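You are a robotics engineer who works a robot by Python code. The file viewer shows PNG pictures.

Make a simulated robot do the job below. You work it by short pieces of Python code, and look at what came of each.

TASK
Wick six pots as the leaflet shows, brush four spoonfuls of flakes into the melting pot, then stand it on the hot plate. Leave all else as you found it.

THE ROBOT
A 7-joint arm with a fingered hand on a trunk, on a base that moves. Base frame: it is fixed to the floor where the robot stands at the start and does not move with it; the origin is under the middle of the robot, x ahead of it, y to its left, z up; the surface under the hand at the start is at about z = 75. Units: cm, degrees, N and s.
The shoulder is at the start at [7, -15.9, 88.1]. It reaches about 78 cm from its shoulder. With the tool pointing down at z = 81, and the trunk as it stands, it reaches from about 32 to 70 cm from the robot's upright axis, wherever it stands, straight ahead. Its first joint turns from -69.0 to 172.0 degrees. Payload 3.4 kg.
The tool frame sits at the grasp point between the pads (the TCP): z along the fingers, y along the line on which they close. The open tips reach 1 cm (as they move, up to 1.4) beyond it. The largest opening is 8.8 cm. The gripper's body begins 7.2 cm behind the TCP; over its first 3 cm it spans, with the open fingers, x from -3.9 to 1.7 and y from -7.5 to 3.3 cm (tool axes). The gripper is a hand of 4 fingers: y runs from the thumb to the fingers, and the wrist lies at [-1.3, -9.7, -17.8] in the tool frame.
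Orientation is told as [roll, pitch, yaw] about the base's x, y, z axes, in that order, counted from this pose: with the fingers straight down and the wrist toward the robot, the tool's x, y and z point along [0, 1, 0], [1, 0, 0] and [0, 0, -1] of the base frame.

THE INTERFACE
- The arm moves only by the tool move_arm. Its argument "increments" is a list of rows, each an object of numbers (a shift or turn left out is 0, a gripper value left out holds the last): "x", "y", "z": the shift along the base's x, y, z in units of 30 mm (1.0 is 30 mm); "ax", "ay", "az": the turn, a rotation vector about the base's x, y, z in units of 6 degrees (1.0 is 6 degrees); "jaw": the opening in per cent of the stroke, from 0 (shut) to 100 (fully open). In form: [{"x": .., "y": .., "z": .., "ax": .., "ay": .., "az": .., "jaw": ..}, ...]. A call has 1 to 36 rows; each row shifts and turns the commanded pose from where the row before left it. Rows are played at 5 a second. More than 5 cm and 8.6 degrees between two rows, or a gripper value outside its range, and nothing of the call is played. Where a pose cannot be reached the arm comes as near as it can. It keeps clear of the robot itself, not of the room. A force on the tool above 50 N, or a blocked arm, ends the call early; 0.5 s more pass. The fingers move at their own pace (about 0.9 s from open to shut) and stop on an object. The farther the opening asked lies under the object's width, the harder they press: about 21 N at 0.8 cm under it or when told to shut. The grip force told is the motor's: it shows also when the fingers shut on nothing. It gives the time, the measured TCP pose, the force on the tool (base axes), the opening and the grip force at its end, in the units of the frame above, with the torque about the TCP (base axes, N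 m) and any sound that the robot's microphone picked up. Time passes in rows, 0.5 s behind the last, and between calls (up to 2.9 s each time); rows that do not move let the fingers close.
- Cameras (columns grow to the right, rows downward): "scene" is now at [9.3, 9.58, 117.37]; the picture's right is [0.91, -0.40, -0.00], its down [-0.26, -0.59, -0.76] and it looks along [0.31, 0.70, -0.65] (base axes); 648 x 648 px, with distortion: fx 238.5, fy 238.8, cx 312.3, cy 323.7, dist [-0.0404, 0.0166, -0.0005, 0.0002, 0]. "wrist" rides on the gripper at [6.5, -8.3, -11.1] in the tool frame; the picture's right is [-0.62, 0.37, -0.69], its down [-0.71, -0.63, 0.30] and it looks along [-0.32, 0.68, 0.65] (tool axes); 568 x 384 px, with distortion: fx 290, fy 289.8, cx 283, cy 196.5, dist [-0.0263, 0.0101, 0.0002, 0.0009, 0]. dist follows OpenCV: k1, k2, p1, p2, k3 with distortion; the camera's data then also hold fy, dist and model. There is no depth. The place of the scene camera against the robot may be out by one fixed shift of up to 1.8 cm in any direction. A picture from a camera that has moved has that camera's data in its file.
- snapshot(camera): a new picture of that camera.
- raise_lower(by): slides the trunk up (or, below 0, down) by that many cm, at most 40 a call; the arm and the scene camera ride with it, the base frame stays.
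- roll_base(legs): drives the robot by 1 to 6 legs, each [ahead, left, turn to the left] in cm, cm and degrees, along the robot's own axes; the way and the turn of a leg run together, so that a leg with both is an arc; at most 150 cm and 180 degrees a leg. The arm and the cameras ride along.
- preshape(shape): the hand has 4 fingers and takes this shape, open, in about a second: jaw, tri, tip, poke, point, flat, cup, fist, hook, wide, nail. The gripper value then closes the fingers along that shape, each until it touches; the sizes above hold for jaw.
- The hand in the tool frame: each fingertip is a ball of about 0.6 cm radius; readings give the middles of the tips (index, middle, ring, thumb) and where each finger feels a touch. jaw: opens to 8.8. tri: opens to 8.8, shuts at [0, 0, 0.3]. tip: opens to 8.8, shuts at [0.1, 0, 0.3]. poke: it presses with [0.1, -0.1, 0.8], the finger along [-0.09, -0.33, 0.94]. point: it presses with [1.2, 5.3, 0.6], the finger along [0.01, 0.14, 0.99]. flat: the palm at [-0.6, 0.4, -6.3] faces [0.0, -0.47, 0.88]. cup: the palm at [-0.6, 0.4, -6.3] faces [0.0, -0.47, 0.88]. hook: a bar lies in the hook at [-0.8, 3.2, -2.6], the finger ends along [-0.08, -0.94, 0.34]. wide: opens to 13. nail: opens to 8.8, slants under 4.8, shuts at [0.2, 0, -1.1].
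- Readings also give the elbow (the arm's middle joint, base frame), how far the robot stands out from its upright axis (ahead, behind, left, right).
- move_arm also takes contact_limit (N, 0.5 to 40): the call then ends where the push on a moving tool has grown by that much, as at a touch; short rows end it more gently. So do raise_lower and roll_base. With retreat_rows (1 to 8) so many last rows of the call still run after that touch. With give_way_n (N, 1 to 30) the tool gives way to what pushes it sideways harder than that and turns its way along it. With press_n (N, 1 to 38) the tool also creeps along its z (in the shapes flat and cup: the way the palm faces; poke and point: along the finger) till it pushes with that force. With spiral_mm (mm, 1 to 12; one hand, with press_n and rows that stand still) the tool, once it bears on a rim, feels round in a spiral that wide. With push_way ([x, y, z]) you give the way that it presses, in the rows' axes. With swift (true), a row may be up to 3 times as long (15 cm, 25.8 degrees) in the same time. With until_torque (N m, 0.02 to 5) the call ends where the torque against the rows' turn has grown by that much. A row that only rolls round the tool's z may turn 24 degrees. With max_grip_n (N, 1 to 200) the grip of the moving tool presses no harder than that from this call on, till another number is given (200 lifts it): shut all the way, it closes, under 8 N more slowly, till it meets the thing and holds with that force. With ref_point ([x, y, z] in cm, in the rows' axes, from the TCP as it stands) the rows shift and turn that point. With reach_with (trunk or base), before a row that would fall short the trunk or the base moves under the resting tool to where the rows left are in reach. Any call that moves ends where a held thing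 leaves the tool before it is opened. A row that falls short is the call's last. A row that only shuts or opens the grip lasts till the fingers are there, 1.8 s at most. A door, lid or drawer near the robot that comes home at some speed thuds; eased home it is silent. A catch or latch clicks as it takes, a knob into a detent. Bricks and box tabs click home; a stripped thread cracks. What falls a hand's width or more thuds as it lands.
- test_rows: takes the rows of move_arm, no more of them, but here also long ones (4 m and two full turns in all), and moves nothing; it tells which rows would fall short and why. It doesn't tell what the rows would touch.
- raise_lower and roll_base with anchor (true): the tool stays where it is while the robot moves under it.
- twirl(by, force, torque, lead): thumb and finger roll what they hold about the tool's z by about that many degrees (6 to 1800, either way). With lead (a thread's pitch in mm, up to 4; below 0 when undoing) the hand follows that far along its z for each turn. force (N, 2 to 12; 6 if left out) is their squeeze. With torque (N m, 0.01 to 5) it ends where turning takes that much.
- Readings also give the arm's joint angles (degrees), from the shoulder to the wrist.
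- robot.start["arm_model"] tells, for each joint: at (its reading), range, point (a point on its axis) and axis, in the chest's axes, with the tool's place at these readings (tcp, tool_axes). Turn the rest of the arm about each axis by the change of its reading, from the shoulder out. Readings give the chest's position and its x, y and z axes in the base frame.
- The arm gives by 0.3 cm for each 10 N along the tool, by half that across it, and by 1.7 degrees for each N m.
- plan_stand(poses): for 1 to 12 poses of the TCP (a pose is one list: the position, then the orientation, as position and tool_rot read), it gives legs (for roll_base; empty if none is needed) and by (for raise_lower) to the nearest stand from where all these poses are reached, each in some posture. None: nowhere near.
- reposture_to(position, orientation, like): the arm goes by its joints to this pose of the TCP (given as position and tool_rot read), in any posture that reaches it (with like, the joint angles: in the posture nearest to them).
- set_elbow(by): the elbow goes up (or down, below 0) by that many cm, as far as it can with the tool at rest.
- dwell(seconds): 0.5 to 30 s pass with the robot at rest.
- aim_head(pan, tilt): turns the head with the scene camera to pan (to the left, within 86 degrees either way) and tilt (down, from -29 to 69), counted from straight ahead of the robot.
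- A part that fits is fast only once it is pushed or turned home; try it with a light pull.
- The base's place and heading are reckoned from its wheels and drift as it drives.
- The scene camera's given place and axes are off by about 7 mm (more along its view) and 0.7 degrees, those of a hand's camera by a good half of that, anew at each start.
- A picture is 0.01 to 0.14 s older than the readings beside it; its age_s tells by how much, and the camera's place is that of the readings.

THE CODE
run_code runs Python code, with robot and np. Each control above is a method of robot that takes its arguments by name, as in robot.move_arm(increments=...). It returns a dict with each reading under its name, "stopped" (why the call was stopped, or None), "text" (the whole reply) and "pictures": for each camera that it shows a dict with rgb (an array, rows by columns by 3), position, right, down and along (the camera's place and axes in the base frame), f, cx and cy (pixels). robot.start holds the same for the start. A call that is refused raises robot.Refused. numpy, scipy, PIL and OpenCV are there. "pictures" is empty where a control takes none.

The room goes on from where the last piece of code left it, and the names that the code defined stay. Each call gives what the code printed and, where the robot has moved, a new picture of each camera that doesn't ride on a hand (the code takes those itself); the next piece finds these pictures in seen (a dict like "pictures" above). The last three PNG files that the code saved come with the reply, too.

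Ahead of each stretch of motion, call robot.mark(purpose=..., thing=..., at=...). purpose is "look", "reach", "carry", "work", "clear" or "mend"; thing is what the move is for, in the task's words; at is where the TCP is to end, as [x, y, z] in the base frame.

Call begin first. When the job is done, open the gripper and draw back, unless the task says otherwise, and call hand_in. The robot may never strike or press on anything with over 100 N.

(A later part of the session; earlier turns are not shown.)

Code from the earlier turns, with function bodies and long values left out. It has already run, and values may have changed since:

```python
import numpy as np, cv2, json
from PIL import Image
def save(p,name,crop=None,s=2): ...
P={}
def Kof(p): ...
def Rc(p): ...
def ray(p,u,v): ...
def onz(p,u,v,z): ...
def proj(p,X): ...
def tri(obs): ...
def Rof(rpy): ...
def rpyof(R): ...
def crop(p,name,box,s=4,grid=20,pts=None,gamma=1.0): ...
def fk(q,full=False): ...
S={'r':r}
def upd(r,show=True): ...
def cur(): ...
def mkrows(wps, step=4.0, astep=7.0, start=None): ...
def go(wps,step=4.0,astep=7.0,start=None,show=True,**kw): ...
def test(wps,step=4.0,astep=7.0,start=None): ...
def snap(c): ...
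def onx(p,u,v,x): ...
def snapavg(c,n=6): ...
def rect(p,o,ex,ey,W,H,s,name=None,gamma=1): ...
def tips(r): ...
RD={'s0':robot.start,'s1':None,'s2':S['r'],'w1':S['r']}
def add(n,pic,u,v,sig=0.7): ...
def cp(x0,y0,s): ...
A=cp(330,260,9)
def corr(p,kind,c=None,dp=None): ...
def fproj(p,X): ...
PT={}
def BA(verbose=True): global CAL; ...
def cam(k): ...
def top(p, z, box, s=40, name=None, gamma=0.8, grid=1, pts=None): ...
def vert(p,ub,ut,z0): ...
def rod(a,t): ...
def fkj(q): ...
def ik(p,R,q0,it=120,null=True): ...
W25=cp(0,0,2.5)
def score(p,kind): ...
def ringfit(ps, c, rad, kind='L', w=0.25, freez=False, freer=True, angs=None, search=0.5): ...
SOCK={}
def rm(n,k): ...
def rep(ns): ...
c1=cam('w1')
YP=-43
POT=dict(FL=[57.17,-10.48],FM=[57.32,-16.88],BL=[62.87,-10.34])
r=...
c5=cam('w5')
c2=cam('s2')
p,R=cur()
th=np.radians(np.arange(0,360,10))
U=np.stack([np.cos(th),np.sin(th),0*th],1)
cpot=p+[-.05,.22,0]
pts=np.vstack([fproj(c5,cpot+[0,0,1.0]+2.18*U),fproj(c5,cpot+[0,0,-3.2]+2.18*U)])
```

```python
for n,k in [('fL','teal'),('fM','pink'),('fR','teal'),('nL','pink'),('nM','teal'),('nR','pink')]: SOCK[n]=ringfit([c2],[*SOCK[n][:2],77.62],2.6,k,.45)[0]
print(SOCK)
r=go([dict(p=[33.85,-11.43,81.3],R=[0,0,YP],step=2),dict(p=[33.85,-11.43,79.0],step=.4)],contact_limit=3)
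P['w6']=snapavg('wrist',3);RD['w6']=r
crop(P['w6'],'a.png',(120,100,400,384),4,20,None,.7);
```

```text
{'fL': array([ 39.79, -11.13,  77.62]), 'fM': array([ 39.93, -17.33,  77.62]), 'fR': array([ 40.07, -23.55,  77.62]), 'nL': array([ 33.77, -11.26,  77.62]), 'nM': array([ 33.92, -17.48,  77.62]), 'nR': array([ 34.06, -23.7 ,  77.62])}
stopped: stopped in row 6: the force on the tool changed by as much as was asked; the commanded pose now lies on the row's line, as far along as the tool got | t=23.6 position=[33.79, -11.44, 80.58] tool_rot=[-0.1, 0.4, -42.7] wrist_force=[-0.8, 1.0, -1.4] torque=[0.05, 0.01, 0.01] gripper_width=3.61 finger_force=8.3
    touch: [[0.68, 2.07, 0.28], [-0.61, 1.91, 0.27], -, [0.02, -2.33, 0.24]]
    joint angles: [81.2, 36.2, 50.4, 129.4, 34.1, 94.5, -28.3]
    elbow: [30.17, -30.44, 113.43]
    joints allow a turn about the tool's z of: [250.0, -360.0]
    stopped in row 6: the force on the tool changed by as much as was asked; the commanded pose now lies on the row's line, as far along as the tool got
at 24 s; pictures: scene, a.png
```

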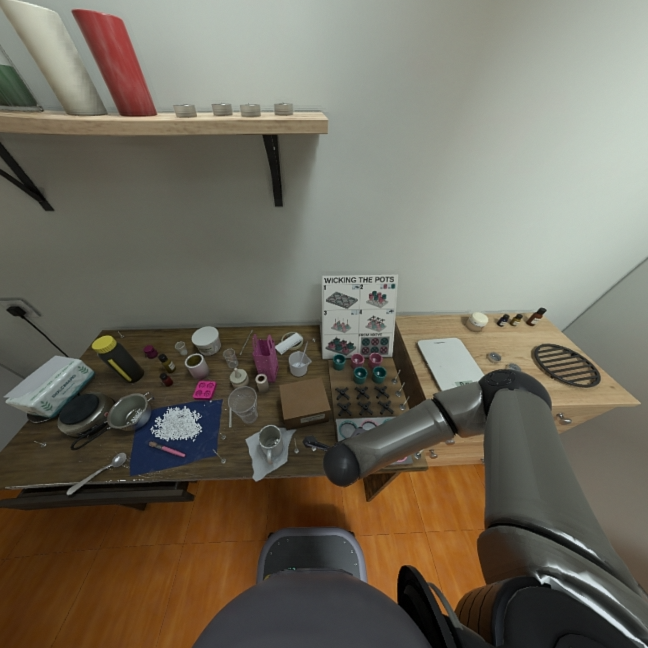

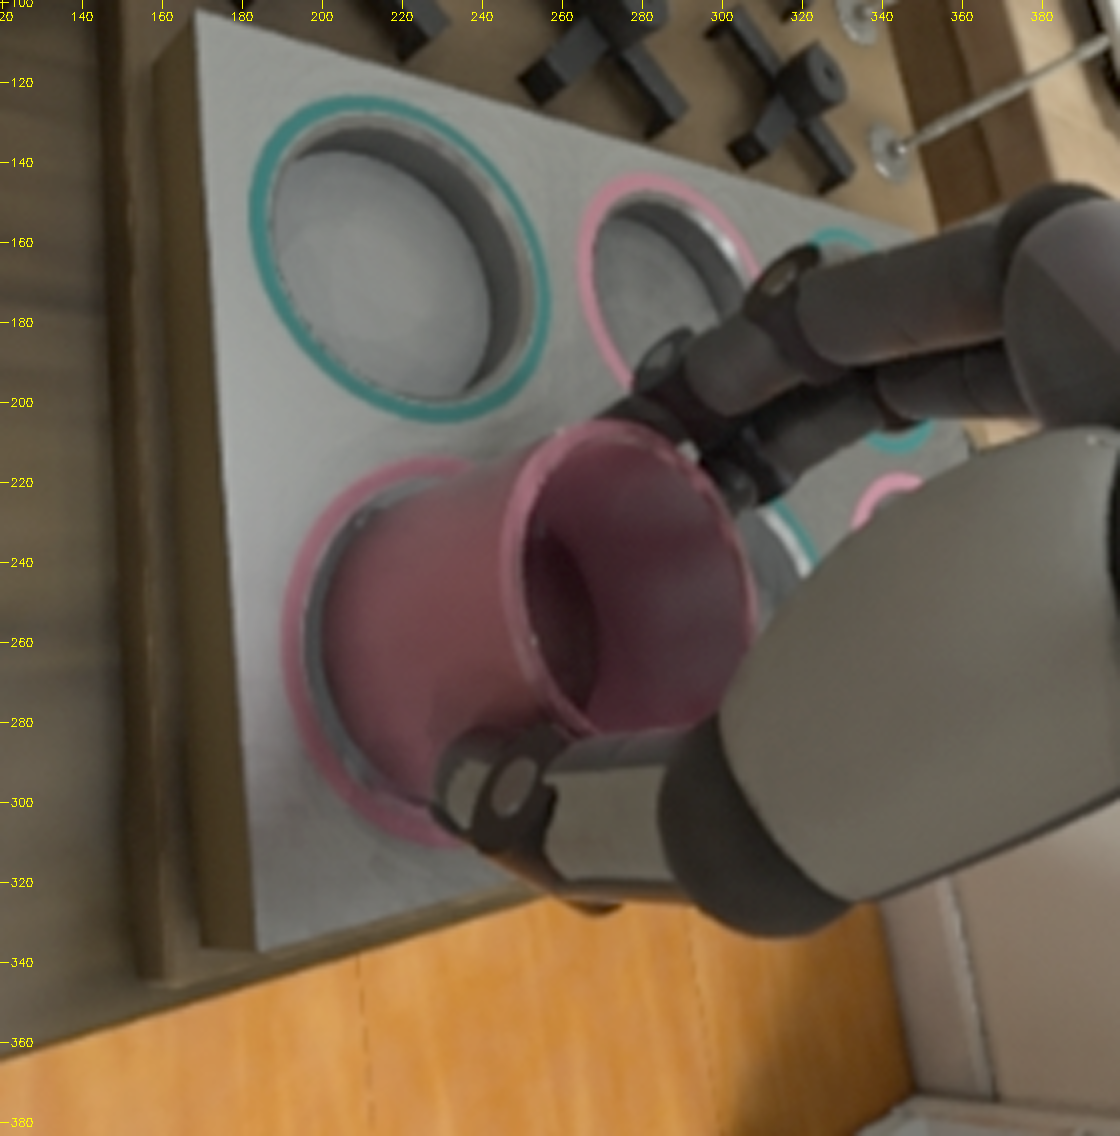

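```python
c6=cam('w6');p,R=cur()
print(ringfit([c6],[33.77,-11.26,77.62],2.6,'pink',.45,angs=np.arange(20,200,4)),ringfit([c6],SOCK['fL'],2.6,'teal',.45))
a=top(c6,77.62,(30,38,-15,-7),90,None,.6,pts=[[33.77,-11.24,2.6],[33.77,-11.24,2.2]])
b=top(c6,p[2]+.95,(30,38,-15,-7),90,None,.6,pts=[[33.7,-11.2,2.18]])
Image.fromarray(np.hstack([a,b])).save('a.png')
print(robot.dwell(seconds=.5)['wrist_force'])
```

```text
(array([ 33.74, -11.42,  77.62]), np.float64(2.66), np.float64(0.7)) (array([ 39.88, -11.32,  77.62]), np.float64(2.65), np.float64(0.92))
[-1.0, 1.0, -0.6]
at 24 s; pictures: scene, a.png
```

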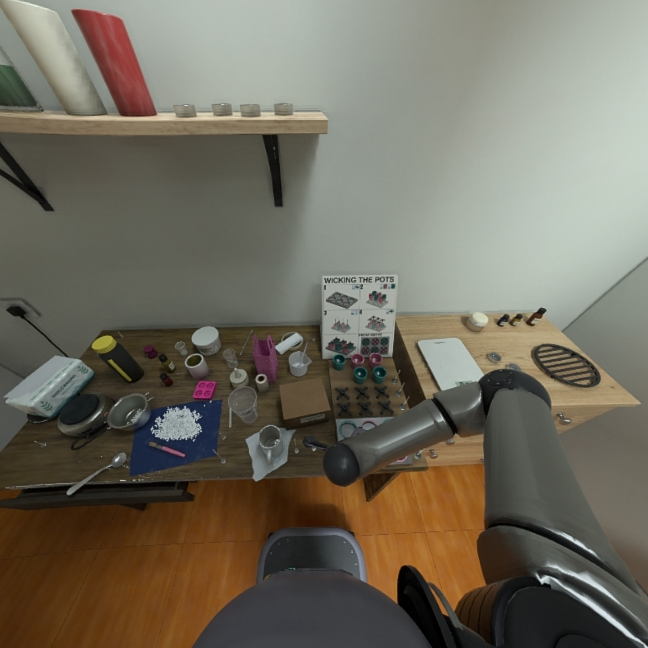

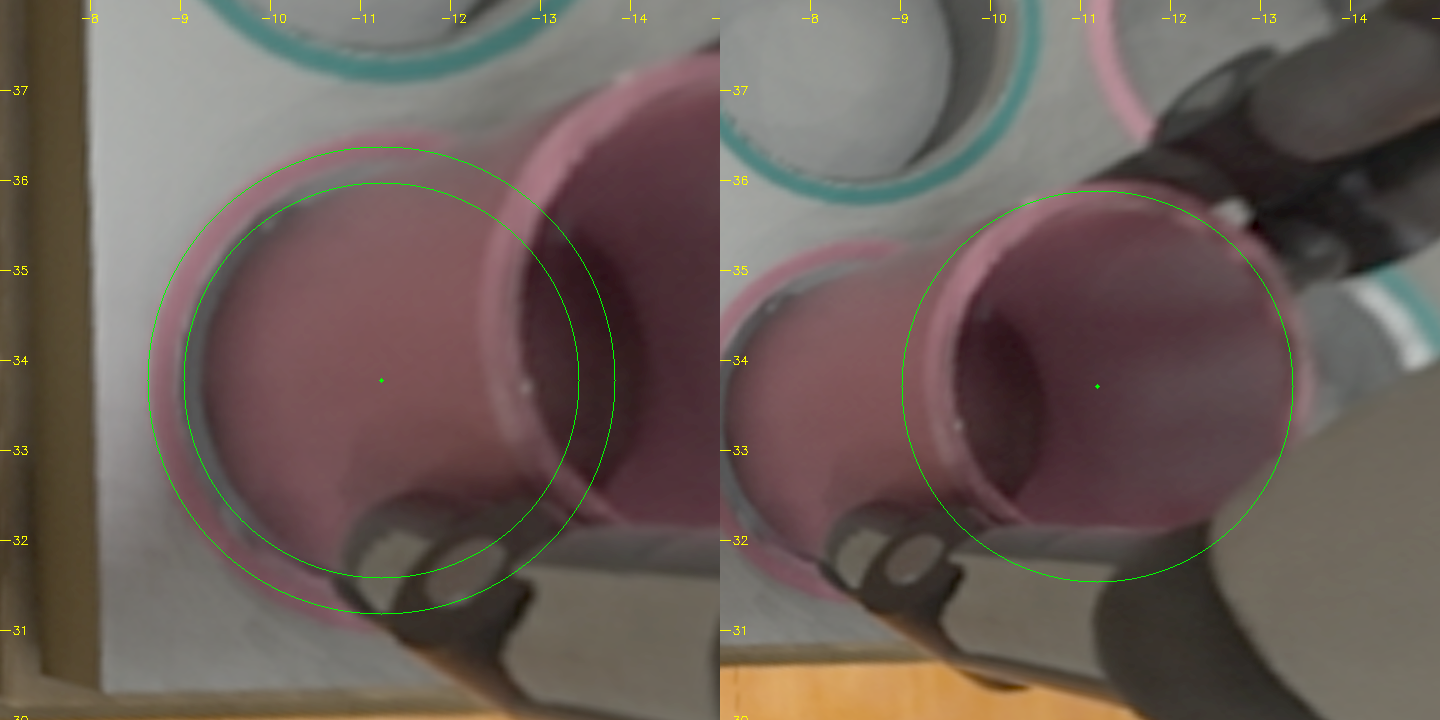

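```python
r=go([dict(p=[33.82,-11.44,79.0],step=.3)],contact_limit=6)
P['w6']=snapavg('wrist',3);RD['w6']=r
crop(P['w6'],'a.png',(120,100,400,384),4,20,None,.7);
```

```text
stopped: stopped in row 6: the force on the tool changed by as much as was asked; the commanded pose now lies on the row's line, as far along as the tool got | t=25.9 position=[33.79, -11.38, 79.66] tool_rot=[-0.1, 0.3, -42.5] wrist_force=[-0.5, -1.1, 2.7] torque=[0.0, -0.01, 0.01] gripper_width=3.54 finger_force=7.8
    touch: [[0.78, 1.93, 0.35], [-0.64, 1.88, 0.3], -, [0.15, -2.26, 0.3]]
    joint angles: [80.2, 35.2, 49.9, 127.7, 33.4, 93.8, -27.7]
    elbow: [30.16, -30.29, 112.85]
    joints allow a turn about the tool's z of: [250.0, -360.0]
    stopped in row 6: the force on the tool changed by as much as was asked; the commanded pose now lies on the row's line, as far along as the tool got
at 26 s; pictures: scene, a.png
```

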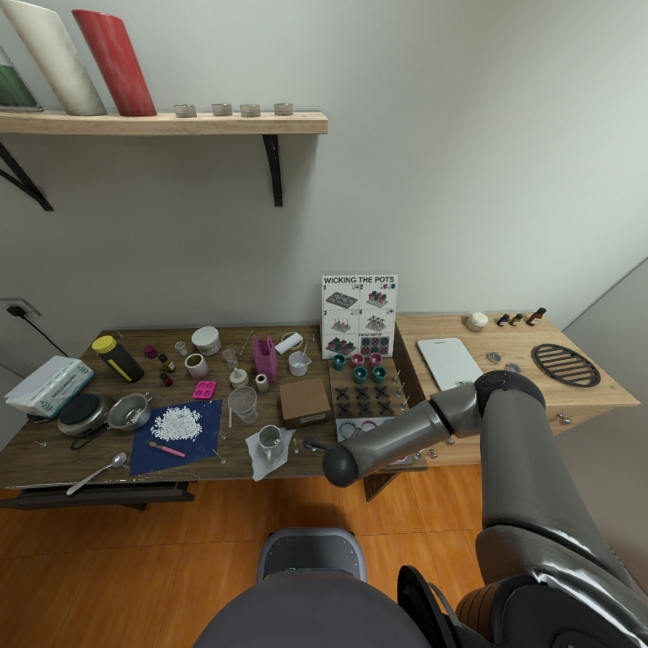

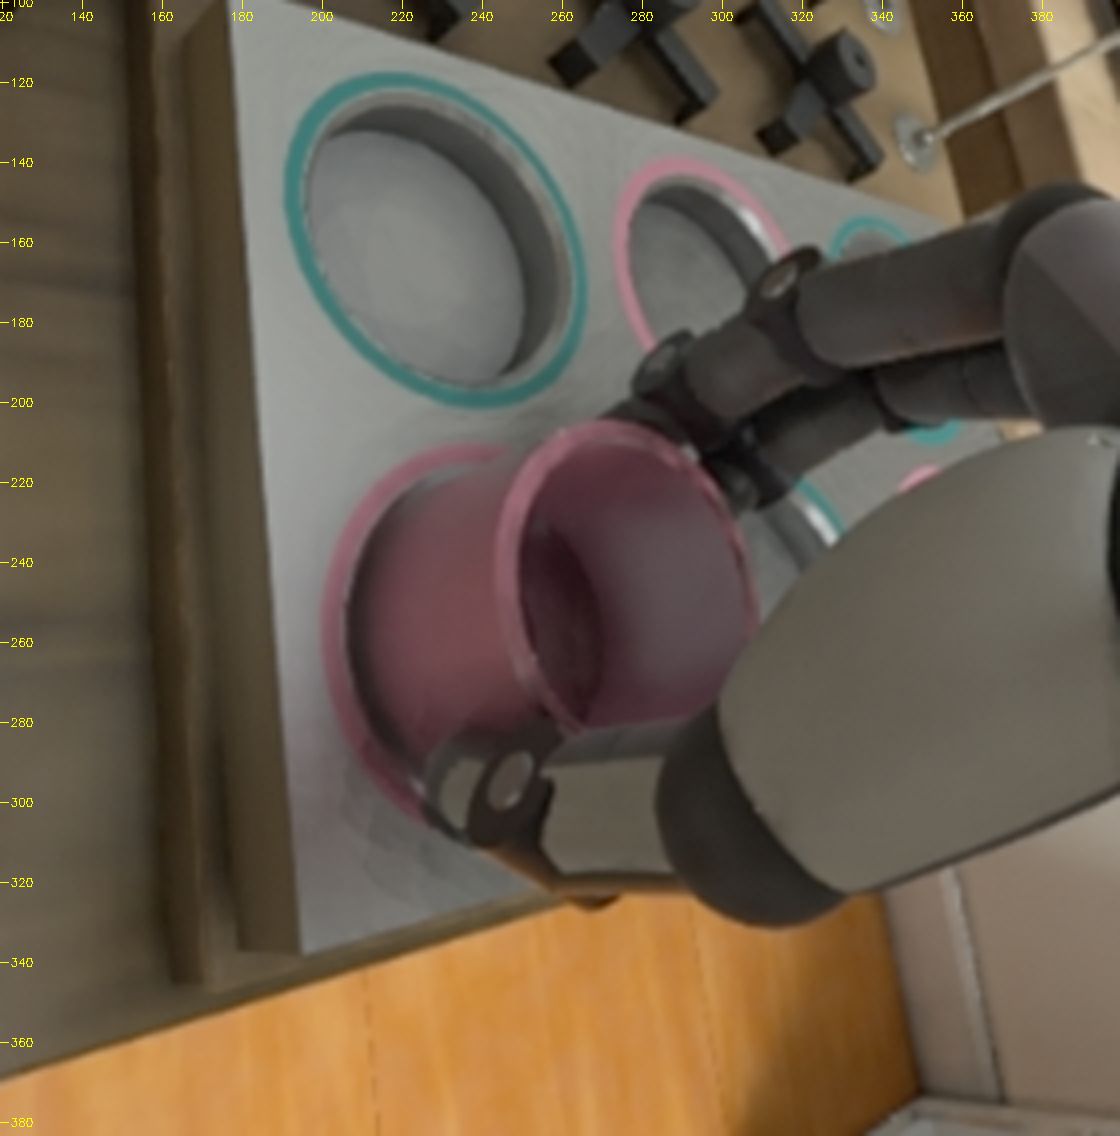

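```python
OFF=np.array([0,-.18])
def release_pot():
    p,R=cur()
    robot.mark(purpose="clear", thing="pot", at=[float(p[0]),float(p[1]),84.0])
    upd(robot.move_arm(increments=[dict(jaw=62)]),False)
def pick_pot(n,thing):
    p,R=cur();t=np.array(POT[n])+OFF
    robot.mark(purpose="reach", thing=thing, at=[float(t[0]),float(t[1]),79.25])
    d=t-p[:2];d/=np.linalg.norm(d)
    go([dict(p=[p[0],p[1],82.2],R=[0,0,YP],step=1.6),dict(p=[*(p[:2]+2*d),84.5],jaw=64),dict(p=[*(t-2.5*d),85]),dict(p=[*t,83]),dict(p=[*t,81.3],step=2)],show=False)
    r=go([dict(p=[*t,79.25],R=[0,0,YP],step=1)],contact_limit=8)
    if r['stopped']: return False
    r=upd(robot.move_arm(increments=[dict(jaw=0)],max_grip_n=8))
    return 3.3<r['gripper_width']<4.3
def place_pot(n,thing,zc=85):
    p,R=cur();t=SOCK[n][:2]+OFF
    robot.mark(purpose="carry", thing=thing, at=[float(t[0]),float(t[1]),79.65])
    d=t-p[:2];d/=np.linalg.norm(d)
    go([dict(p=[p[0],p[1],zc-3],R=[0,0,YP],step=1.6),dict(p=[*(p[:2]+.5*d),zc-1]),dict(p=[*(p[:2]+3*d),zc]),dict(p=[*(t-3*d),zc]),dict(p=[*(t-.4*d),zc-.7]),dict(p=[*t,zc-2]),dict(p=[*t,81.5],step=1.5)],show=False)
    S['hov']=snap('wrist')
    r=go([dict(p=[*t,79.3],R=[0,0,YP],step=.4)],contact_limit=6)
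    return r['position'][2]<79.9
release_pot()
ok=pick_pot('FM','teal pot')
if ok: ok=place_pot('nM','teal pot')
print(ok)
w=snapavg('wrist',2);crop(w,'a.png',(100,60,420,384),3,20,None,.7);
```

```text
stopped: None | t=31.5 position=[57.25, -16.95, 79.3] tool_rot=[-0.1, -0.2, -43.1] wrist_force=[-0.3, 0.5, 0.8] torque=[0.02, 0.02, -0.02] gripper_width=5.93 finger_force=0.2
    joint angles: [83.9, 29.6, 57.0, 79.5, 49.0, 64.3, -63.2]
    elbow: [32.2, -27.53, 114.67]
    joints allow a turn about the tool's z of: [60.0, -130.0]
stopped: None | t=33.5 position=[57.24, -16.95, 79.3] tool_rot=[-0.1, -0.2, -43.1] wrist_force=[0.4, -0.1, -0.2] torque=[-0.02, 0.01, 0.0] gripper_width=3.41 finger_force=7.5
    mean force: [0.09, -0.16, 0.06]
    touch: [[0.81, 1.65, 0.24], [-0.62, 1.65, 0.41], -, [-0.02, -2.61, 0.32]]
    joint angles: [83.9, 29.6, 57.0, 79.6, 48.9, 64.3, -63.2]
    elbow: [32.2, -27.53, 114.67]
    joints allow a turn about the tool's z of: [60.0, -130.0]
stopped: stopped in row 6: the force on the tool changed by as much as was asked; the commanded pose now lies on the row's line, as far along as the tool got | t=38.5 position=[33.89, -17.64, 79.69] tool_rot=[0.0, -0.3, -43.1] wrist_force=[0.3, -0.6, -0.3] torque=[0.03, -0.01, -0.03] gripper_width=3.46 finger_force=8.1
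    touch: [[0.78, 1.84, 0.41], [-0.56, 1.6, 0.29], -, [0.12, -2.53, 0.32]]
    joint angles: [83.0, 48.7, 44.3, 130.8, 24.9, 88.2, -33.0]
    elbow: [26.39, -35.57, 114.99]
    joints allow a turn about the tool's z of: [250.0, -360.0]
    stopped in row 6: the force on the tool changed by as much as was asked; the commanded pose now lies on the row's line, as far along as the tool got
True
at 38 s; pictures: scene, a.png
```

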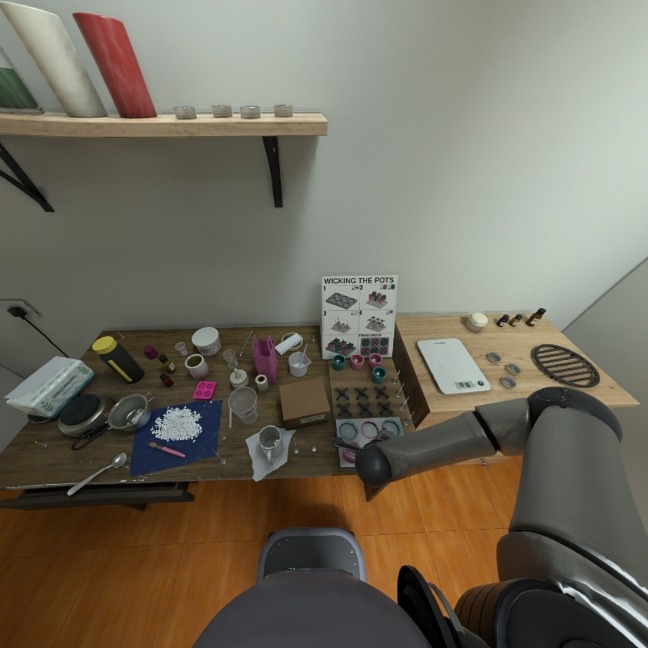

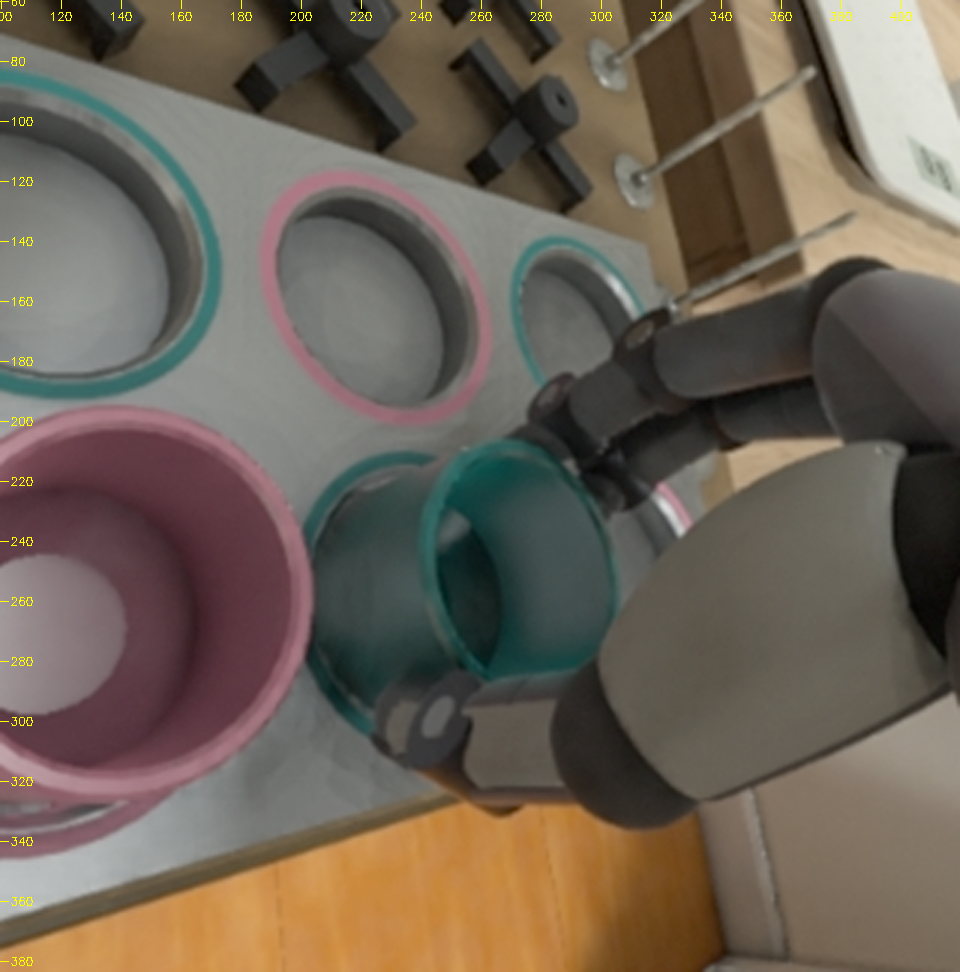

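```python
def inhand_pot(r):
    t=r['touch'];print(t)
    cy=((t[0][1]+t[1][1])/2+.11+t[3][1])/2-.05
    return Rof([0,0,YP])[:2,:2]@np.array([.1,cy])
def place_pot(n,thing,zc=85):
    p,R=cur();t=SOCK[n][:2]-inhand_pot(S['r'])
    robot.mark(purpose="carry", thing=thing, at=[float(t[0]),float(t[1]),79.65])
    d=t-p[:2];d/=np.linalg.norm(d)
    go([dict(p=[p[0],p[1],zc-3],R=[0,0,YP],step=1.6),dict(p=[*(p[:2]+.5*d),zc-1]),dict(p=[*(p[:2]+3*d),zc]),dict(p=[*(t-3*d),zc]),dict(p=[*(t-.4*d),zc-.7]),dict(p=[*t,zc-2]),dict(p=[*t,81.5],step=1.5)],show=False)
    r=go([dict(p=[*t,79.3],R=[0,0,YP],step=.4)],contact_limit=6)
    return r['position'][2]<79.95
P['w7']=w;RD['w7']=S['r']
print(S['r'].get('touch'))
print([ (n,ringfit([cam('w7')],SOCK[n],2.6,k,.45)) for n,k in (('fM','pink'),('fR','teal'))])
release_pot()
ok=pick_pot('BM','pink pot')
if ok: ok=place_pot('nR','pink pot')
print(ok)
w=snapavg('wrist',2);P['w8']=w;RD['w8']=S['r'];crop(w,'a.png',(100,0,480,384),3,20,None,.7);
```

```text
[[0.78, 1.84, 0.41], [-0.56, 1.6, 0.29], None, [0.12, -2.53, 0.32]]
[('fM', (array([ 39.97, -17.44,  77.62]), np.float64(2.65), np.float64(0.95))), ('fR', (array([ 40.17, -23.77,  77.62]), np.float64(2.64), np.float64(0.46)))]
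stopped: None | t=44.2 position=[62.87, -16.83, 79.06] tool_rot=[0.1, -0.1, -43.1] wrist_force=[0.0, -0.2, 0.6] torque=[0.04, -0.02, 0.02] gripper_width=5.69 finger_force=0.0
    joint angles: [80.5, 19.8, 57.6, 57.2, 57.6, 56.8, -74.8]
    elbow: [33.25, -23.04, 113.01]
    joints allow a turn about the tool's z of: [30.0, -50.0]
stopped: None | t=45.6 position=[62.89, -16.83, 79.07] tool_rot=[0.1, -0.1, -43.1] wrist_force=[0.1, 1.3, -0.3] torque=[0.03, -0.02, -0.02] gripper_width=3.9 finger_force=7.8
    mean force: [0.13, -0.18, 0.08]
    touch: [[0.68, 1.89, 0.39], [-0.46, 1.89, 0.27], -, [-0.02, -2.24, 0.19]]
    joint angles: [80.5, 19.8, 57.6, 57.2, 57.6, 56.8, -74.8]
    elbow: [33.52, -23.1, 113.25]
    joints allow a turn about the tool's z of: [30.0, -50.0]
[[0.68, 1.89, 0.39], [-0.46, 1.89, 0.27], None, [-0.02, -2.24, 0.19]]
stopped: stopped in row 6: the force on the tool changed by as much as was asked; the commanded pose now lies on the row's line, as far along as the tool got | t=51.4 position=[33.95, -23.85, 79.99] tool_rot=[0.0, 0.1, -43.2] wrist_force=[-2.8, 1.2, 1.6] torque=[0.02, 0.07, -0.02] gripper_width=3.6 finger_force=8.0
    touch: [[0.72, 1.95, 0.43], [-0.66, 1.77, 0.25], -, [-0.01, -2.34, 0.2]]
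    joint angles: [87.5, 63.8, 39.7, 131.3, 18.3, 79.3, -42.5]
    elbow: [21.1, -40.33, 116.4]
    joints allow a turn about the tool's z of: [260.0, -70.0]
    stopped in row 6: the force on the tool changed by as much as was asked; the commanded pose now lies on the row's line, as far along as the tool got
False
at 51 s; pictures: scene, a.png
```

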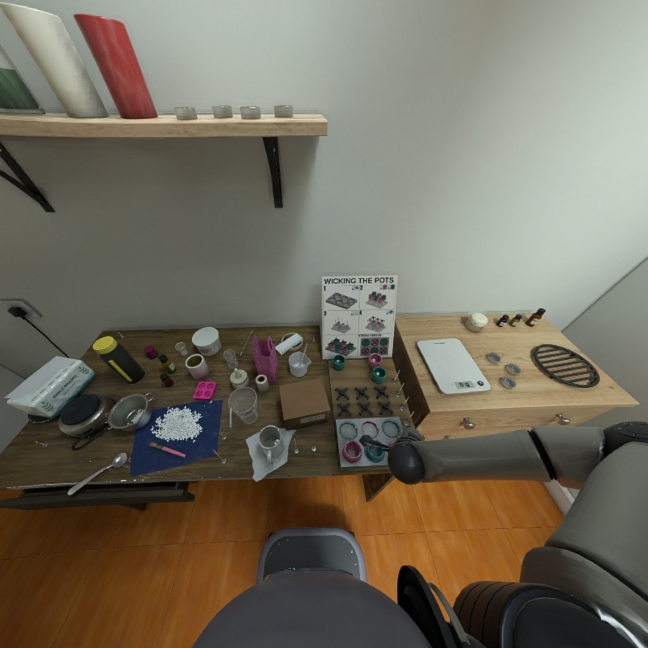

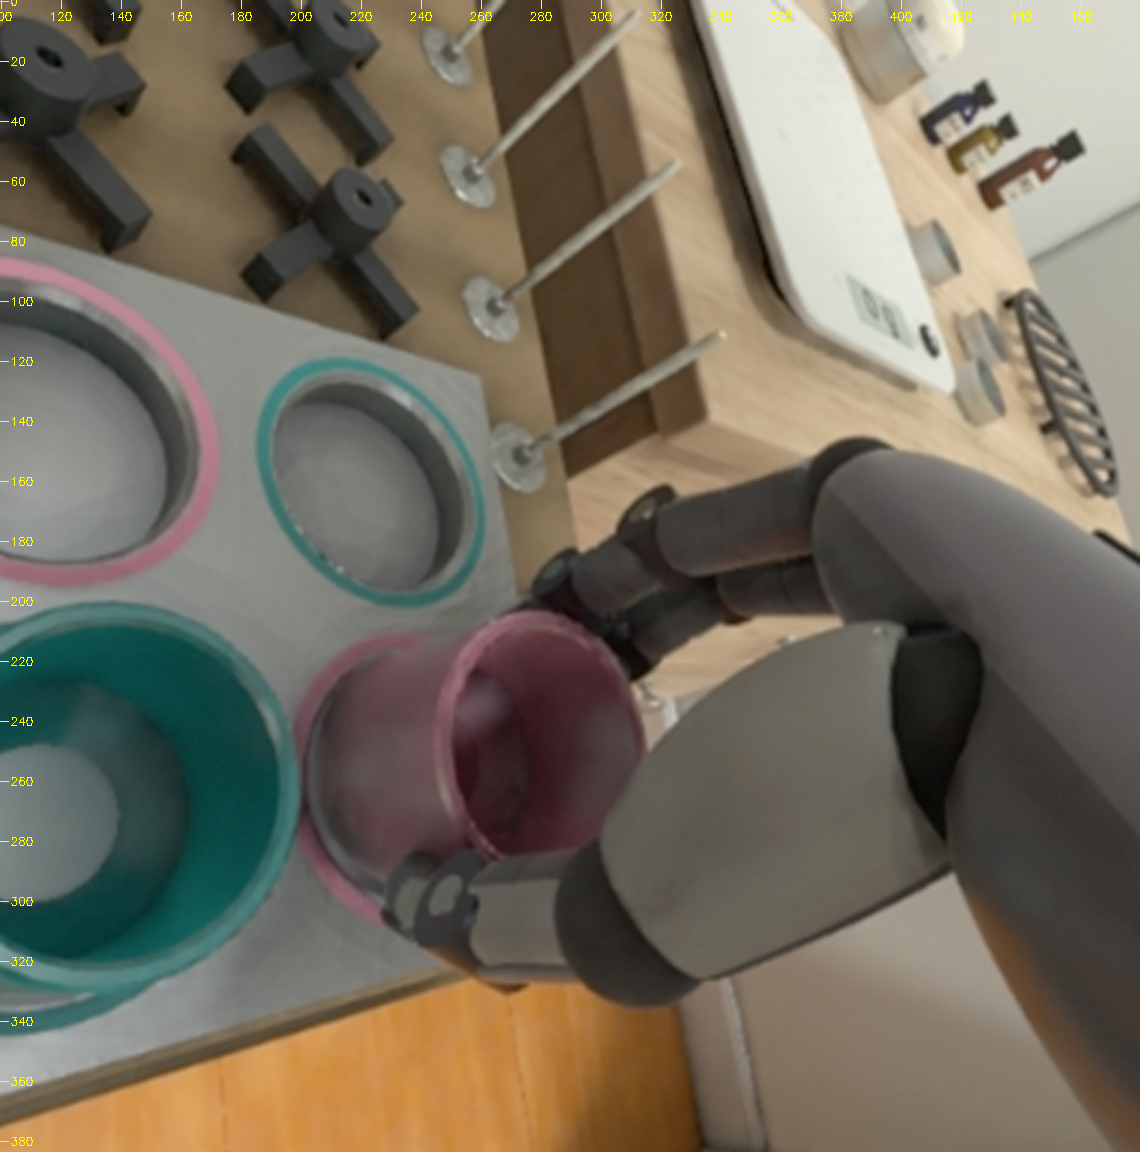

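```python
p,R=cur()
r=go([dict(p=p+[-.12,.06,-.05]),dict(p=[p[0]-.12,p[1]+.06,79.2],step=.25)],contact_limit=6)
w=snapavg('wrist',2);crop(w,'a.png',(100,100,400,384),3,20,None,.7);
```

```text
stopped: stopped in row 4: the force on the tool changed by as much as was asked; the commanded pose now lies on the row's line, as far along as the tool got | t=52.7 position=[33.97, -23.76, 79.79] tool_rot=[0.0, 0.0, -43.2] wrist_force=[-1.9, 0.6, 1.4] torque=[0.03, 0.01, 0.02] gripper_width=3.63 finger_force=8.4
    touch: [[0.72, 1.98, 0.44], [-0.53, 1.87, 0.29], -, [-0.02, -2.41, 0.21]]
    joint angles: [87.3, 63.5, 39.5, 131.2, 18.2, 79.3, -42.1]
    elbow: [20.71, -40.2, 116.58]
    joints allow a turn about the tool's z of: [260.0, -360.0]
    stopped in row 4: the force on the tool changed by as much as was asked; the commanded pose now lies on the row's line, as far along as the tool got
at 53 s; pictures: scene, a.png
```

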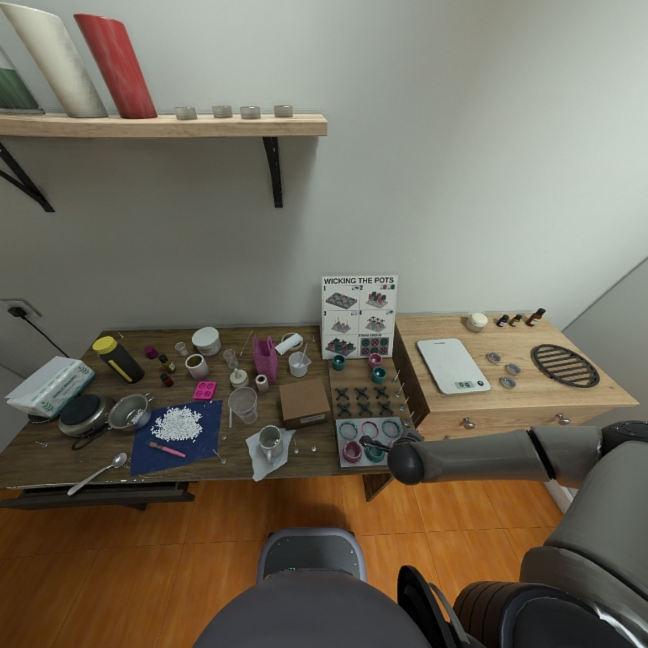

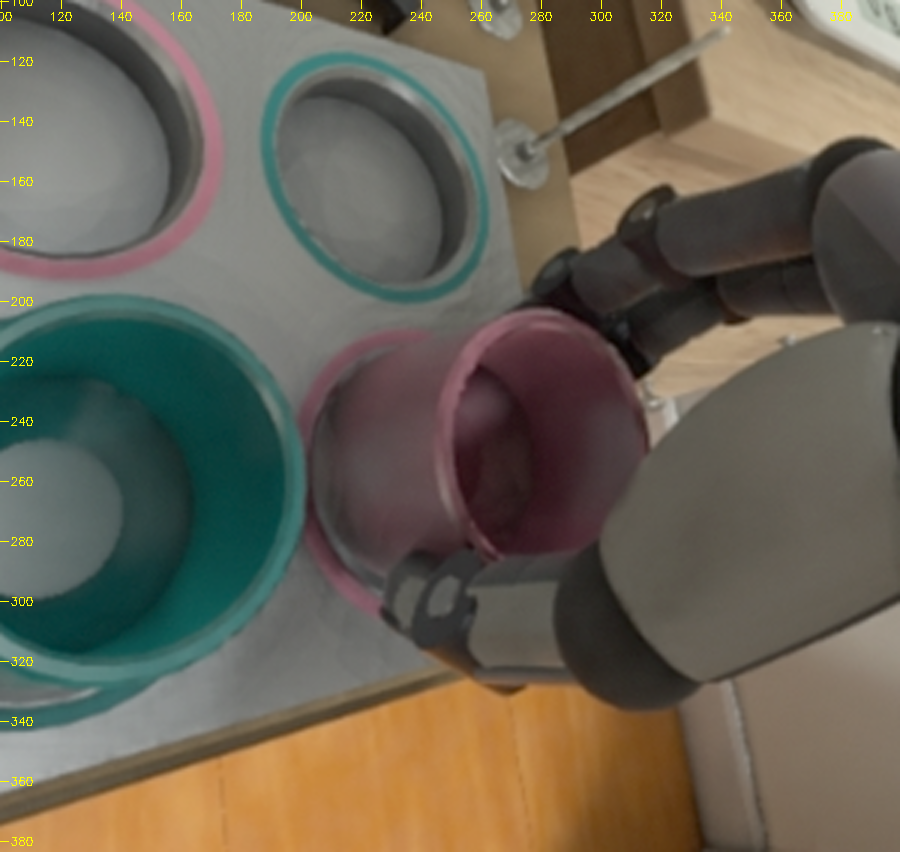

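```python
release_pot()
w=snapavg('wrist',2);crop(w,'a.png',(100,100,400,384),3,20,None,.7);
cw=corr(w,'w')
print('nM rim',ringfit([cw],[*SOCK['nM'][:2],80.6],2.04),'nR rim',ringfit([cw],[*SOCK['nR'][:2],80.6],2.04), 'fR',ringfit([cw],SOCK['fR'],2.6,'teal',.45))
```

```text
nM rim (array([ 33.79, -17.37,  80.6 ]), np.float64(2.05), np.float64(0.64)) nR rim (array([ 34.06, -23.71,  80.6 ]), np.float64(2.09), np.float64(0.71)) fR (array([ 40.09, -23.61,  77.62]), np.float64(2.64), np.float64(0.92))
at 54 s; pictures: scene, a.png
```

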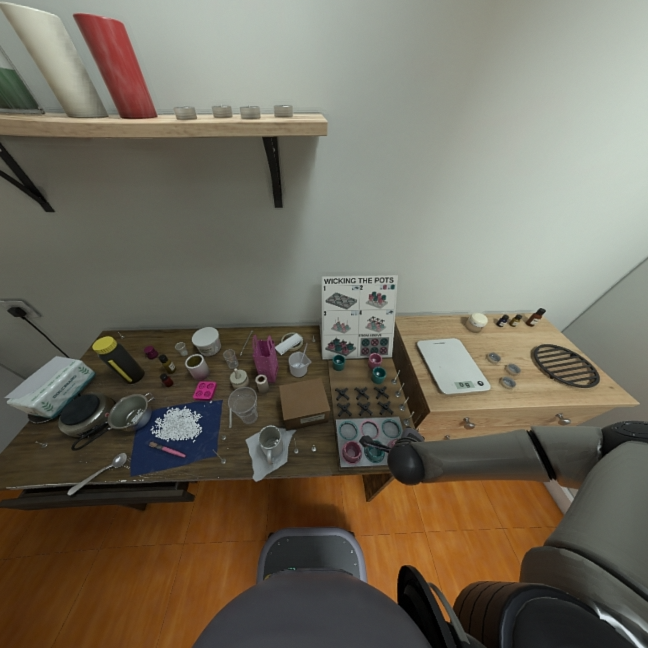

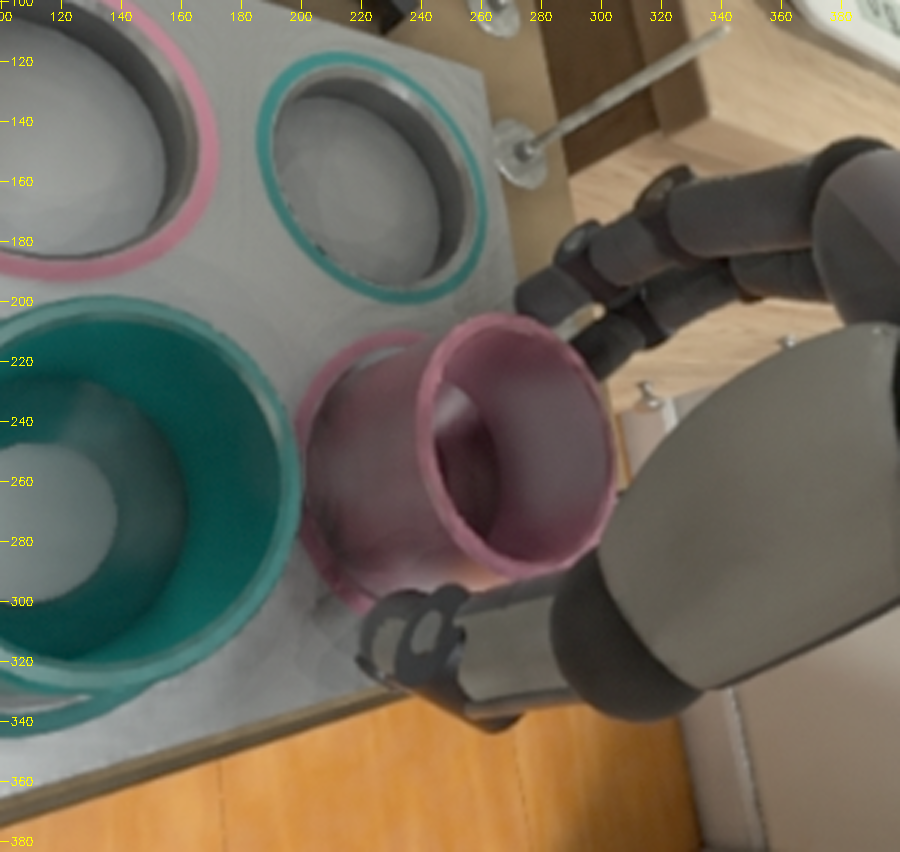

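```python
SOCK['fR'][:2]=[40.08,-23.6];SOCK['fM'][:2]=[39.94,-17.38];SOCK['fL'][:2]=[39.78,-11.15]
ok=pick_pot('FR','teal pot')
if ok: ok=place_pot('fR','teal pot')
print(ok)
w=snapavg('wrist',2);a=crop(w,'a.png',(100,0,480,384),2,20,None,.7);P['w9']=w;RD['w9']=S['r']
if ok:
    release_pot()
    ok=pick_pot('BR','pink pot')
    if ok: ok=place_pot('fM','pink pot')
    print(ok)
    w=snapavg('wrist',2);b=crop(w,'a.png',(100,0,480,384),2,20,None,.7);P['w10']=w;RD['w10']=S['r']
    Image.fromarray(np.hstack([a,b])).save('a.png')
```

```text
stopped: None | t=58.4 position=[57.48, -23.49, 79.37] tool_rot=[0.1, 0.0, -42.7] wrist_force=[-0.3, 0.9, -0.3] torque=[-0.02, 0.01, 0.01] gripper_width=5.45 finger_force=0.1
    joint angles: [86.9, 36.7, 51.9, 79.7, 49.3, 56.4, -66.8]
    elbow: [30.73, -30.9, 115.56]
    joints allow a turn about the tool's z of: [70.0, -120.0]
stopped: None | t=59.8 position=[57.51, -23.45, 79.38] tool_rot=[0.1, 0.0, -42.7] wrist_force=[-0.8, 0.0, 0.7] torque=[0.0, 0.0, -0.02] gripper_width=3.71 finger_force=5.7
    mean force: [-0.15, -0.13, 0.21]
    touch: [[0.74, 2.1, 0.42], [-0.46, 1.98, 0.39], -, [-0.04, -2.21, 0.24]]
    joint angles: [86.8, 36.6, 52.0, 79.5, 49.3, 56.3, -66.9]
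    elbow: [30.6, -30.67, 115.62]
    joints allow a turn about the tool's z of: [70.0, -120.0]
[[0.74, 2.1, 0.42], [-0.46, 1.98, 0.39], None, [-0.04, -2.21, 0.24]]
stopped: stopped in row 6: the force on the tool changed by as much as was asked; the commanded pose now lies on the row's line, as far along as the tool got | t=64.3 position=[40.09, -23.84, 79.74] tool_rot=[-0.1, -0.1, -42.7] wrist_force=[-1.4, 1.7, 2.2] torque=[0.04, -0.01, 0.02] gripper_width=3.76 finger_force=8.2
    touch: [[0.64, 1.87, 0.32], [-0.54, 1.74, 0.28], -, [-0.01, -2.27, 0.15]]
    joint angles: [91.9, 57.0, 41.3, 121.7, 27.5, 73.2, -46.2]
    elbow: [24.01, -38.36, 117.19]
    joints allow a turn about the tool's z of: [260.0, -260.0]
    stopped in row 6: the force on the tool changed by as much as was asked; the commanded pose now lies on the row's line, as far along as the tool got
True
stopped: None | t=69.5 position=[63.02, -23.4, 79.31] tool_rot=[-0.1, 0.0, -43.2] wrist_force=[0.8, -0.3, 0.1] torque=[0.01, 0.0, 0.0] gripper_width=5.49 finger_force=0.1
    joint angles: [83.5, 26.6, 52.6, 58.7, 60.5, 50.5, -78.4]
    elbow: [33.07, -26.43, 114.38]
    joints allow a turn about the tool's z of: [30.0, -40.0]
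stopped: None | t=71.0 position=[63.02, -23.43, 79.32] tool_rot=[-0.1, 0.0, -43.2] wrist_force=[-0.4, 0.4, -0.6] torque=[-0.01, -0.02, -0.01] gripper_width=3.85 finger_force=5.2
    mean force: [-0.14, 0.11, 0.12]
    touch: [[0.83, 2.12, 0.28], [-0.5, 1.95, 0.31], -, [0.02, -2.2, 0.23]]
    joint angles: [83.5, 26.7, 52.6, 58.7, 60.5, 50.5, -78.3]
    elbow: [33.07, -26.43, 114.38]
    joints allow a turn about the tool's z of: [30.0, -40.0]
[[0.83, 2.12, 0.28], [-0.5, 1.95, 0.31], None, [0.02, -2.2, 0.23]]
stopped: stopped in row 6: the force on the tool changed by as much as was asked; the commanded pose now lies on the row's line, as far along as the tool got | t=75.5 position=[39.76, -17.51, 80.33] tool_rot=[0.0, 0.0, -43.2] wrist_force=[-2.0, -2.4, 2.4] torque=[0.0, 0.03, 0.02] gripper_width=3.7 finger_force=7.8
    touch: [[0.75, 2.01, 0.3], [-0.65, 1.87, 0.33], -, [-0.12, -2.25, 0.29]]
    joint angles: [91.2, 44.6, 44.0, 123.0, 34.7, 80.3, -38.0]
    elbow: [28.43, -34.08, 116.87]
    joints allow a turn about the tool's z of: [260.0, -270.0]
    stopped in row 6: the force on the tool changed by as much as was asked; the commanded pose now lies on the row's line, as far along as the tool got
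False
at 75 s; pictures: scene, a.png
```

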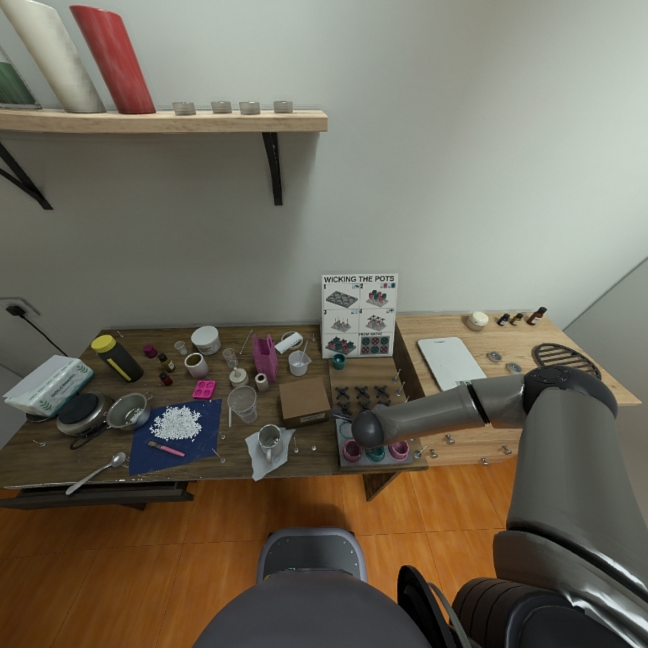

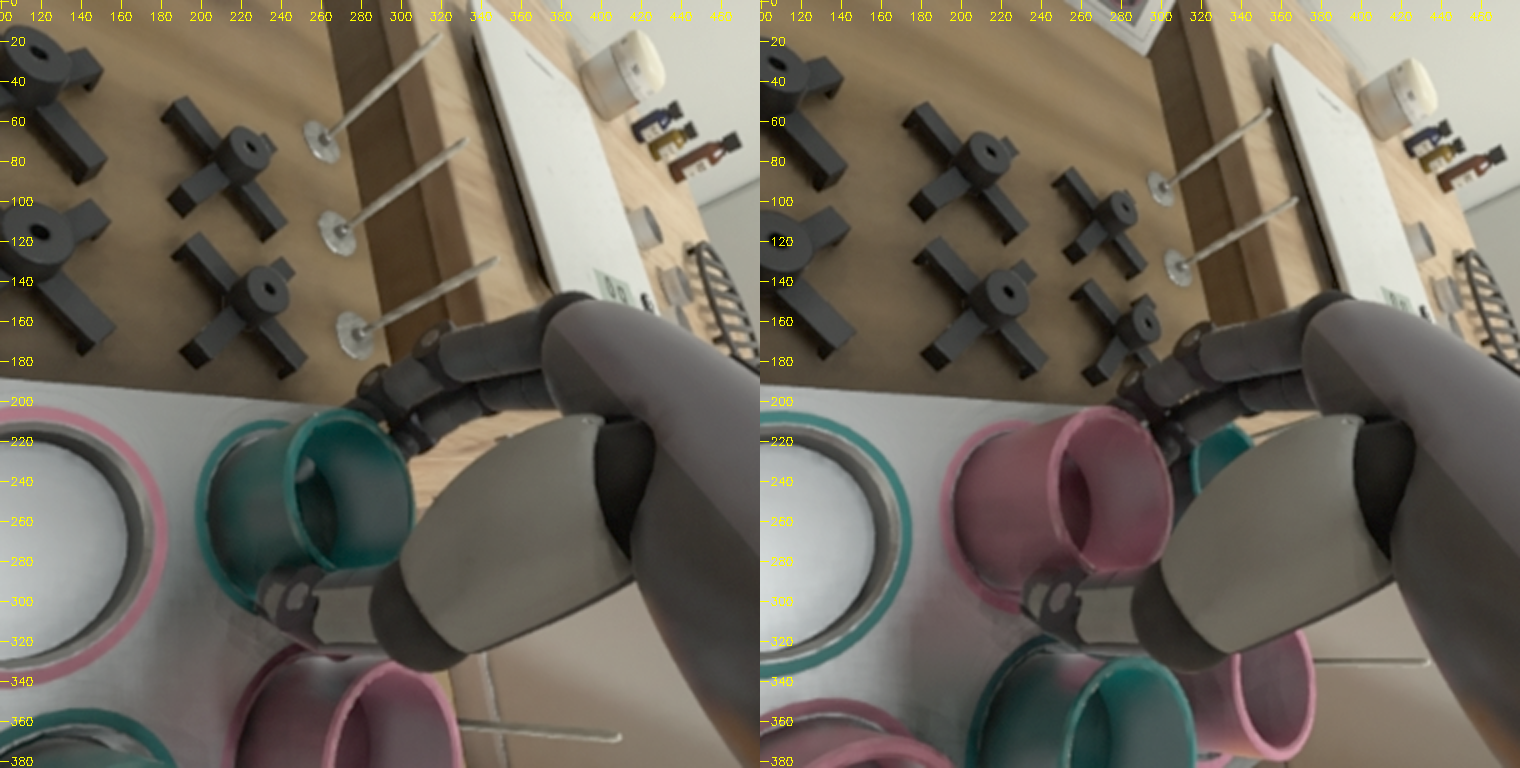

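```python
p,R=cur()
r=go([dict(p=p+[-.1,-.14,-.05]),dict(p=[p[0]-.1,p[1]-.14,79.3],step=.3)],contact_limit=6)
print(r['chest position'])
w=snapavg('wrist',2);crop(w,'a.png',(100,100,400,384),3,20,None,.7);
```

```text
stopped: stopped in row 5: the force on the tool changed by as much as was asked; the commanded pose now lies on the row's line, as far along as the tool got | t=77.1 position=[39.61, -17.79, 80.06] tool_rot=[0.0, 0.0, -43.2] wrist_force=[-3.0, -1.0, 1.3] torque=[0.0, -0.01, 0.0] gripper_width=3.61 finger_force=8.5
    touch: [[0.7, 1.94, 0.23], [-0.55, 1.81, 0.19], -, [-0.05, -2.24, 0.24]]
    joint angles: [90.8, 44.5, 43.4, 122.5, 33.9, 79.7, -37.4]
    elbow: [28.2, -34.08, 116.52]
    joints allow a turn about the tool's z of: [260.0, -270.0]
    stopped in row 5: the force on the tool changed by as much as was asked; the commanded pose now lies on the row's line, as far along as the tool got
[-0.15, -0.15, 118.43]
at 77 s; pictures: scene, a.png
```

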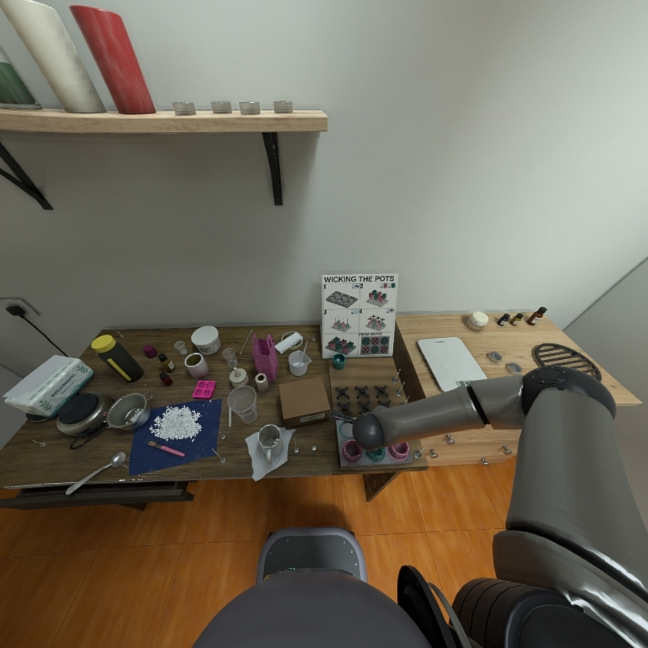

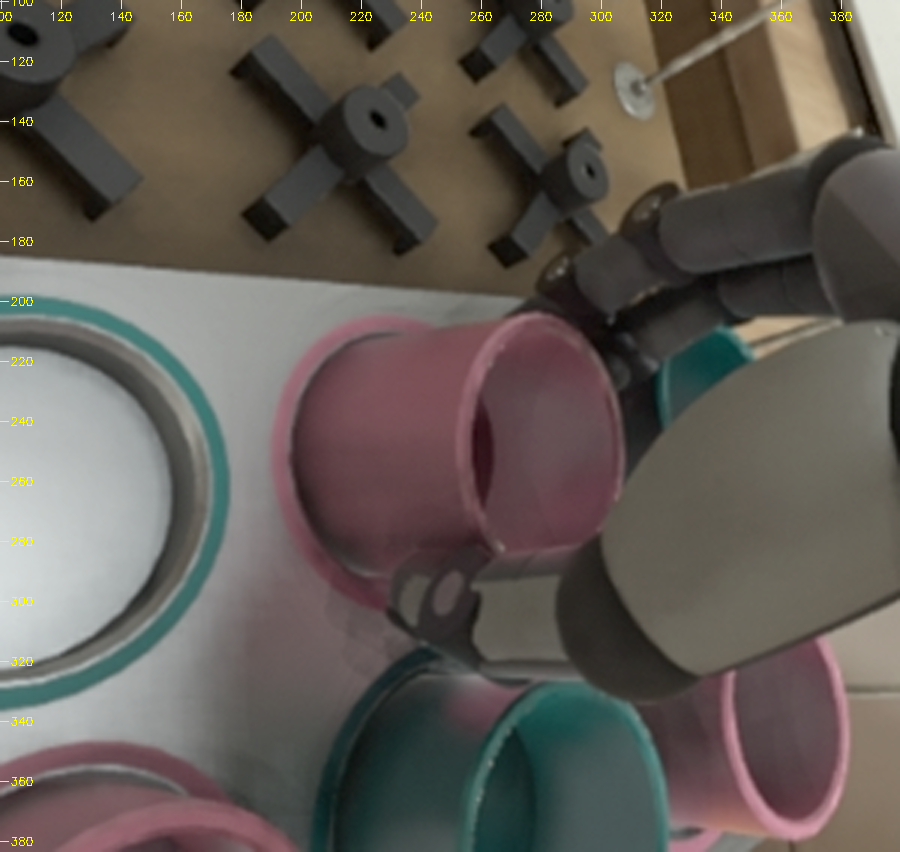

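```python
release_pot()
w=snapavg('wrist',2);crop(w,'a.png',(100,100,400,384),3,20,None,.7);
cw=corr(w,'w')
print('fM rim',ringfit([cw],[*SOCK['fM'][:2],80.6],2.04), 'fL',ringfit([cw],SOCK['fL'],2.6,'teal',.45,angs=np.arange(180,360,4)))
```

```text
fM rim (array([ 40.08, -18.28,  80.6 ]), np.float64(1.63), np.float64(0.37)) fL (array([ 39.78, -11.12,  77.62]), np.float64(2.62), np.float64(0.92))
at 79 s; pictures: scene, a.png
```

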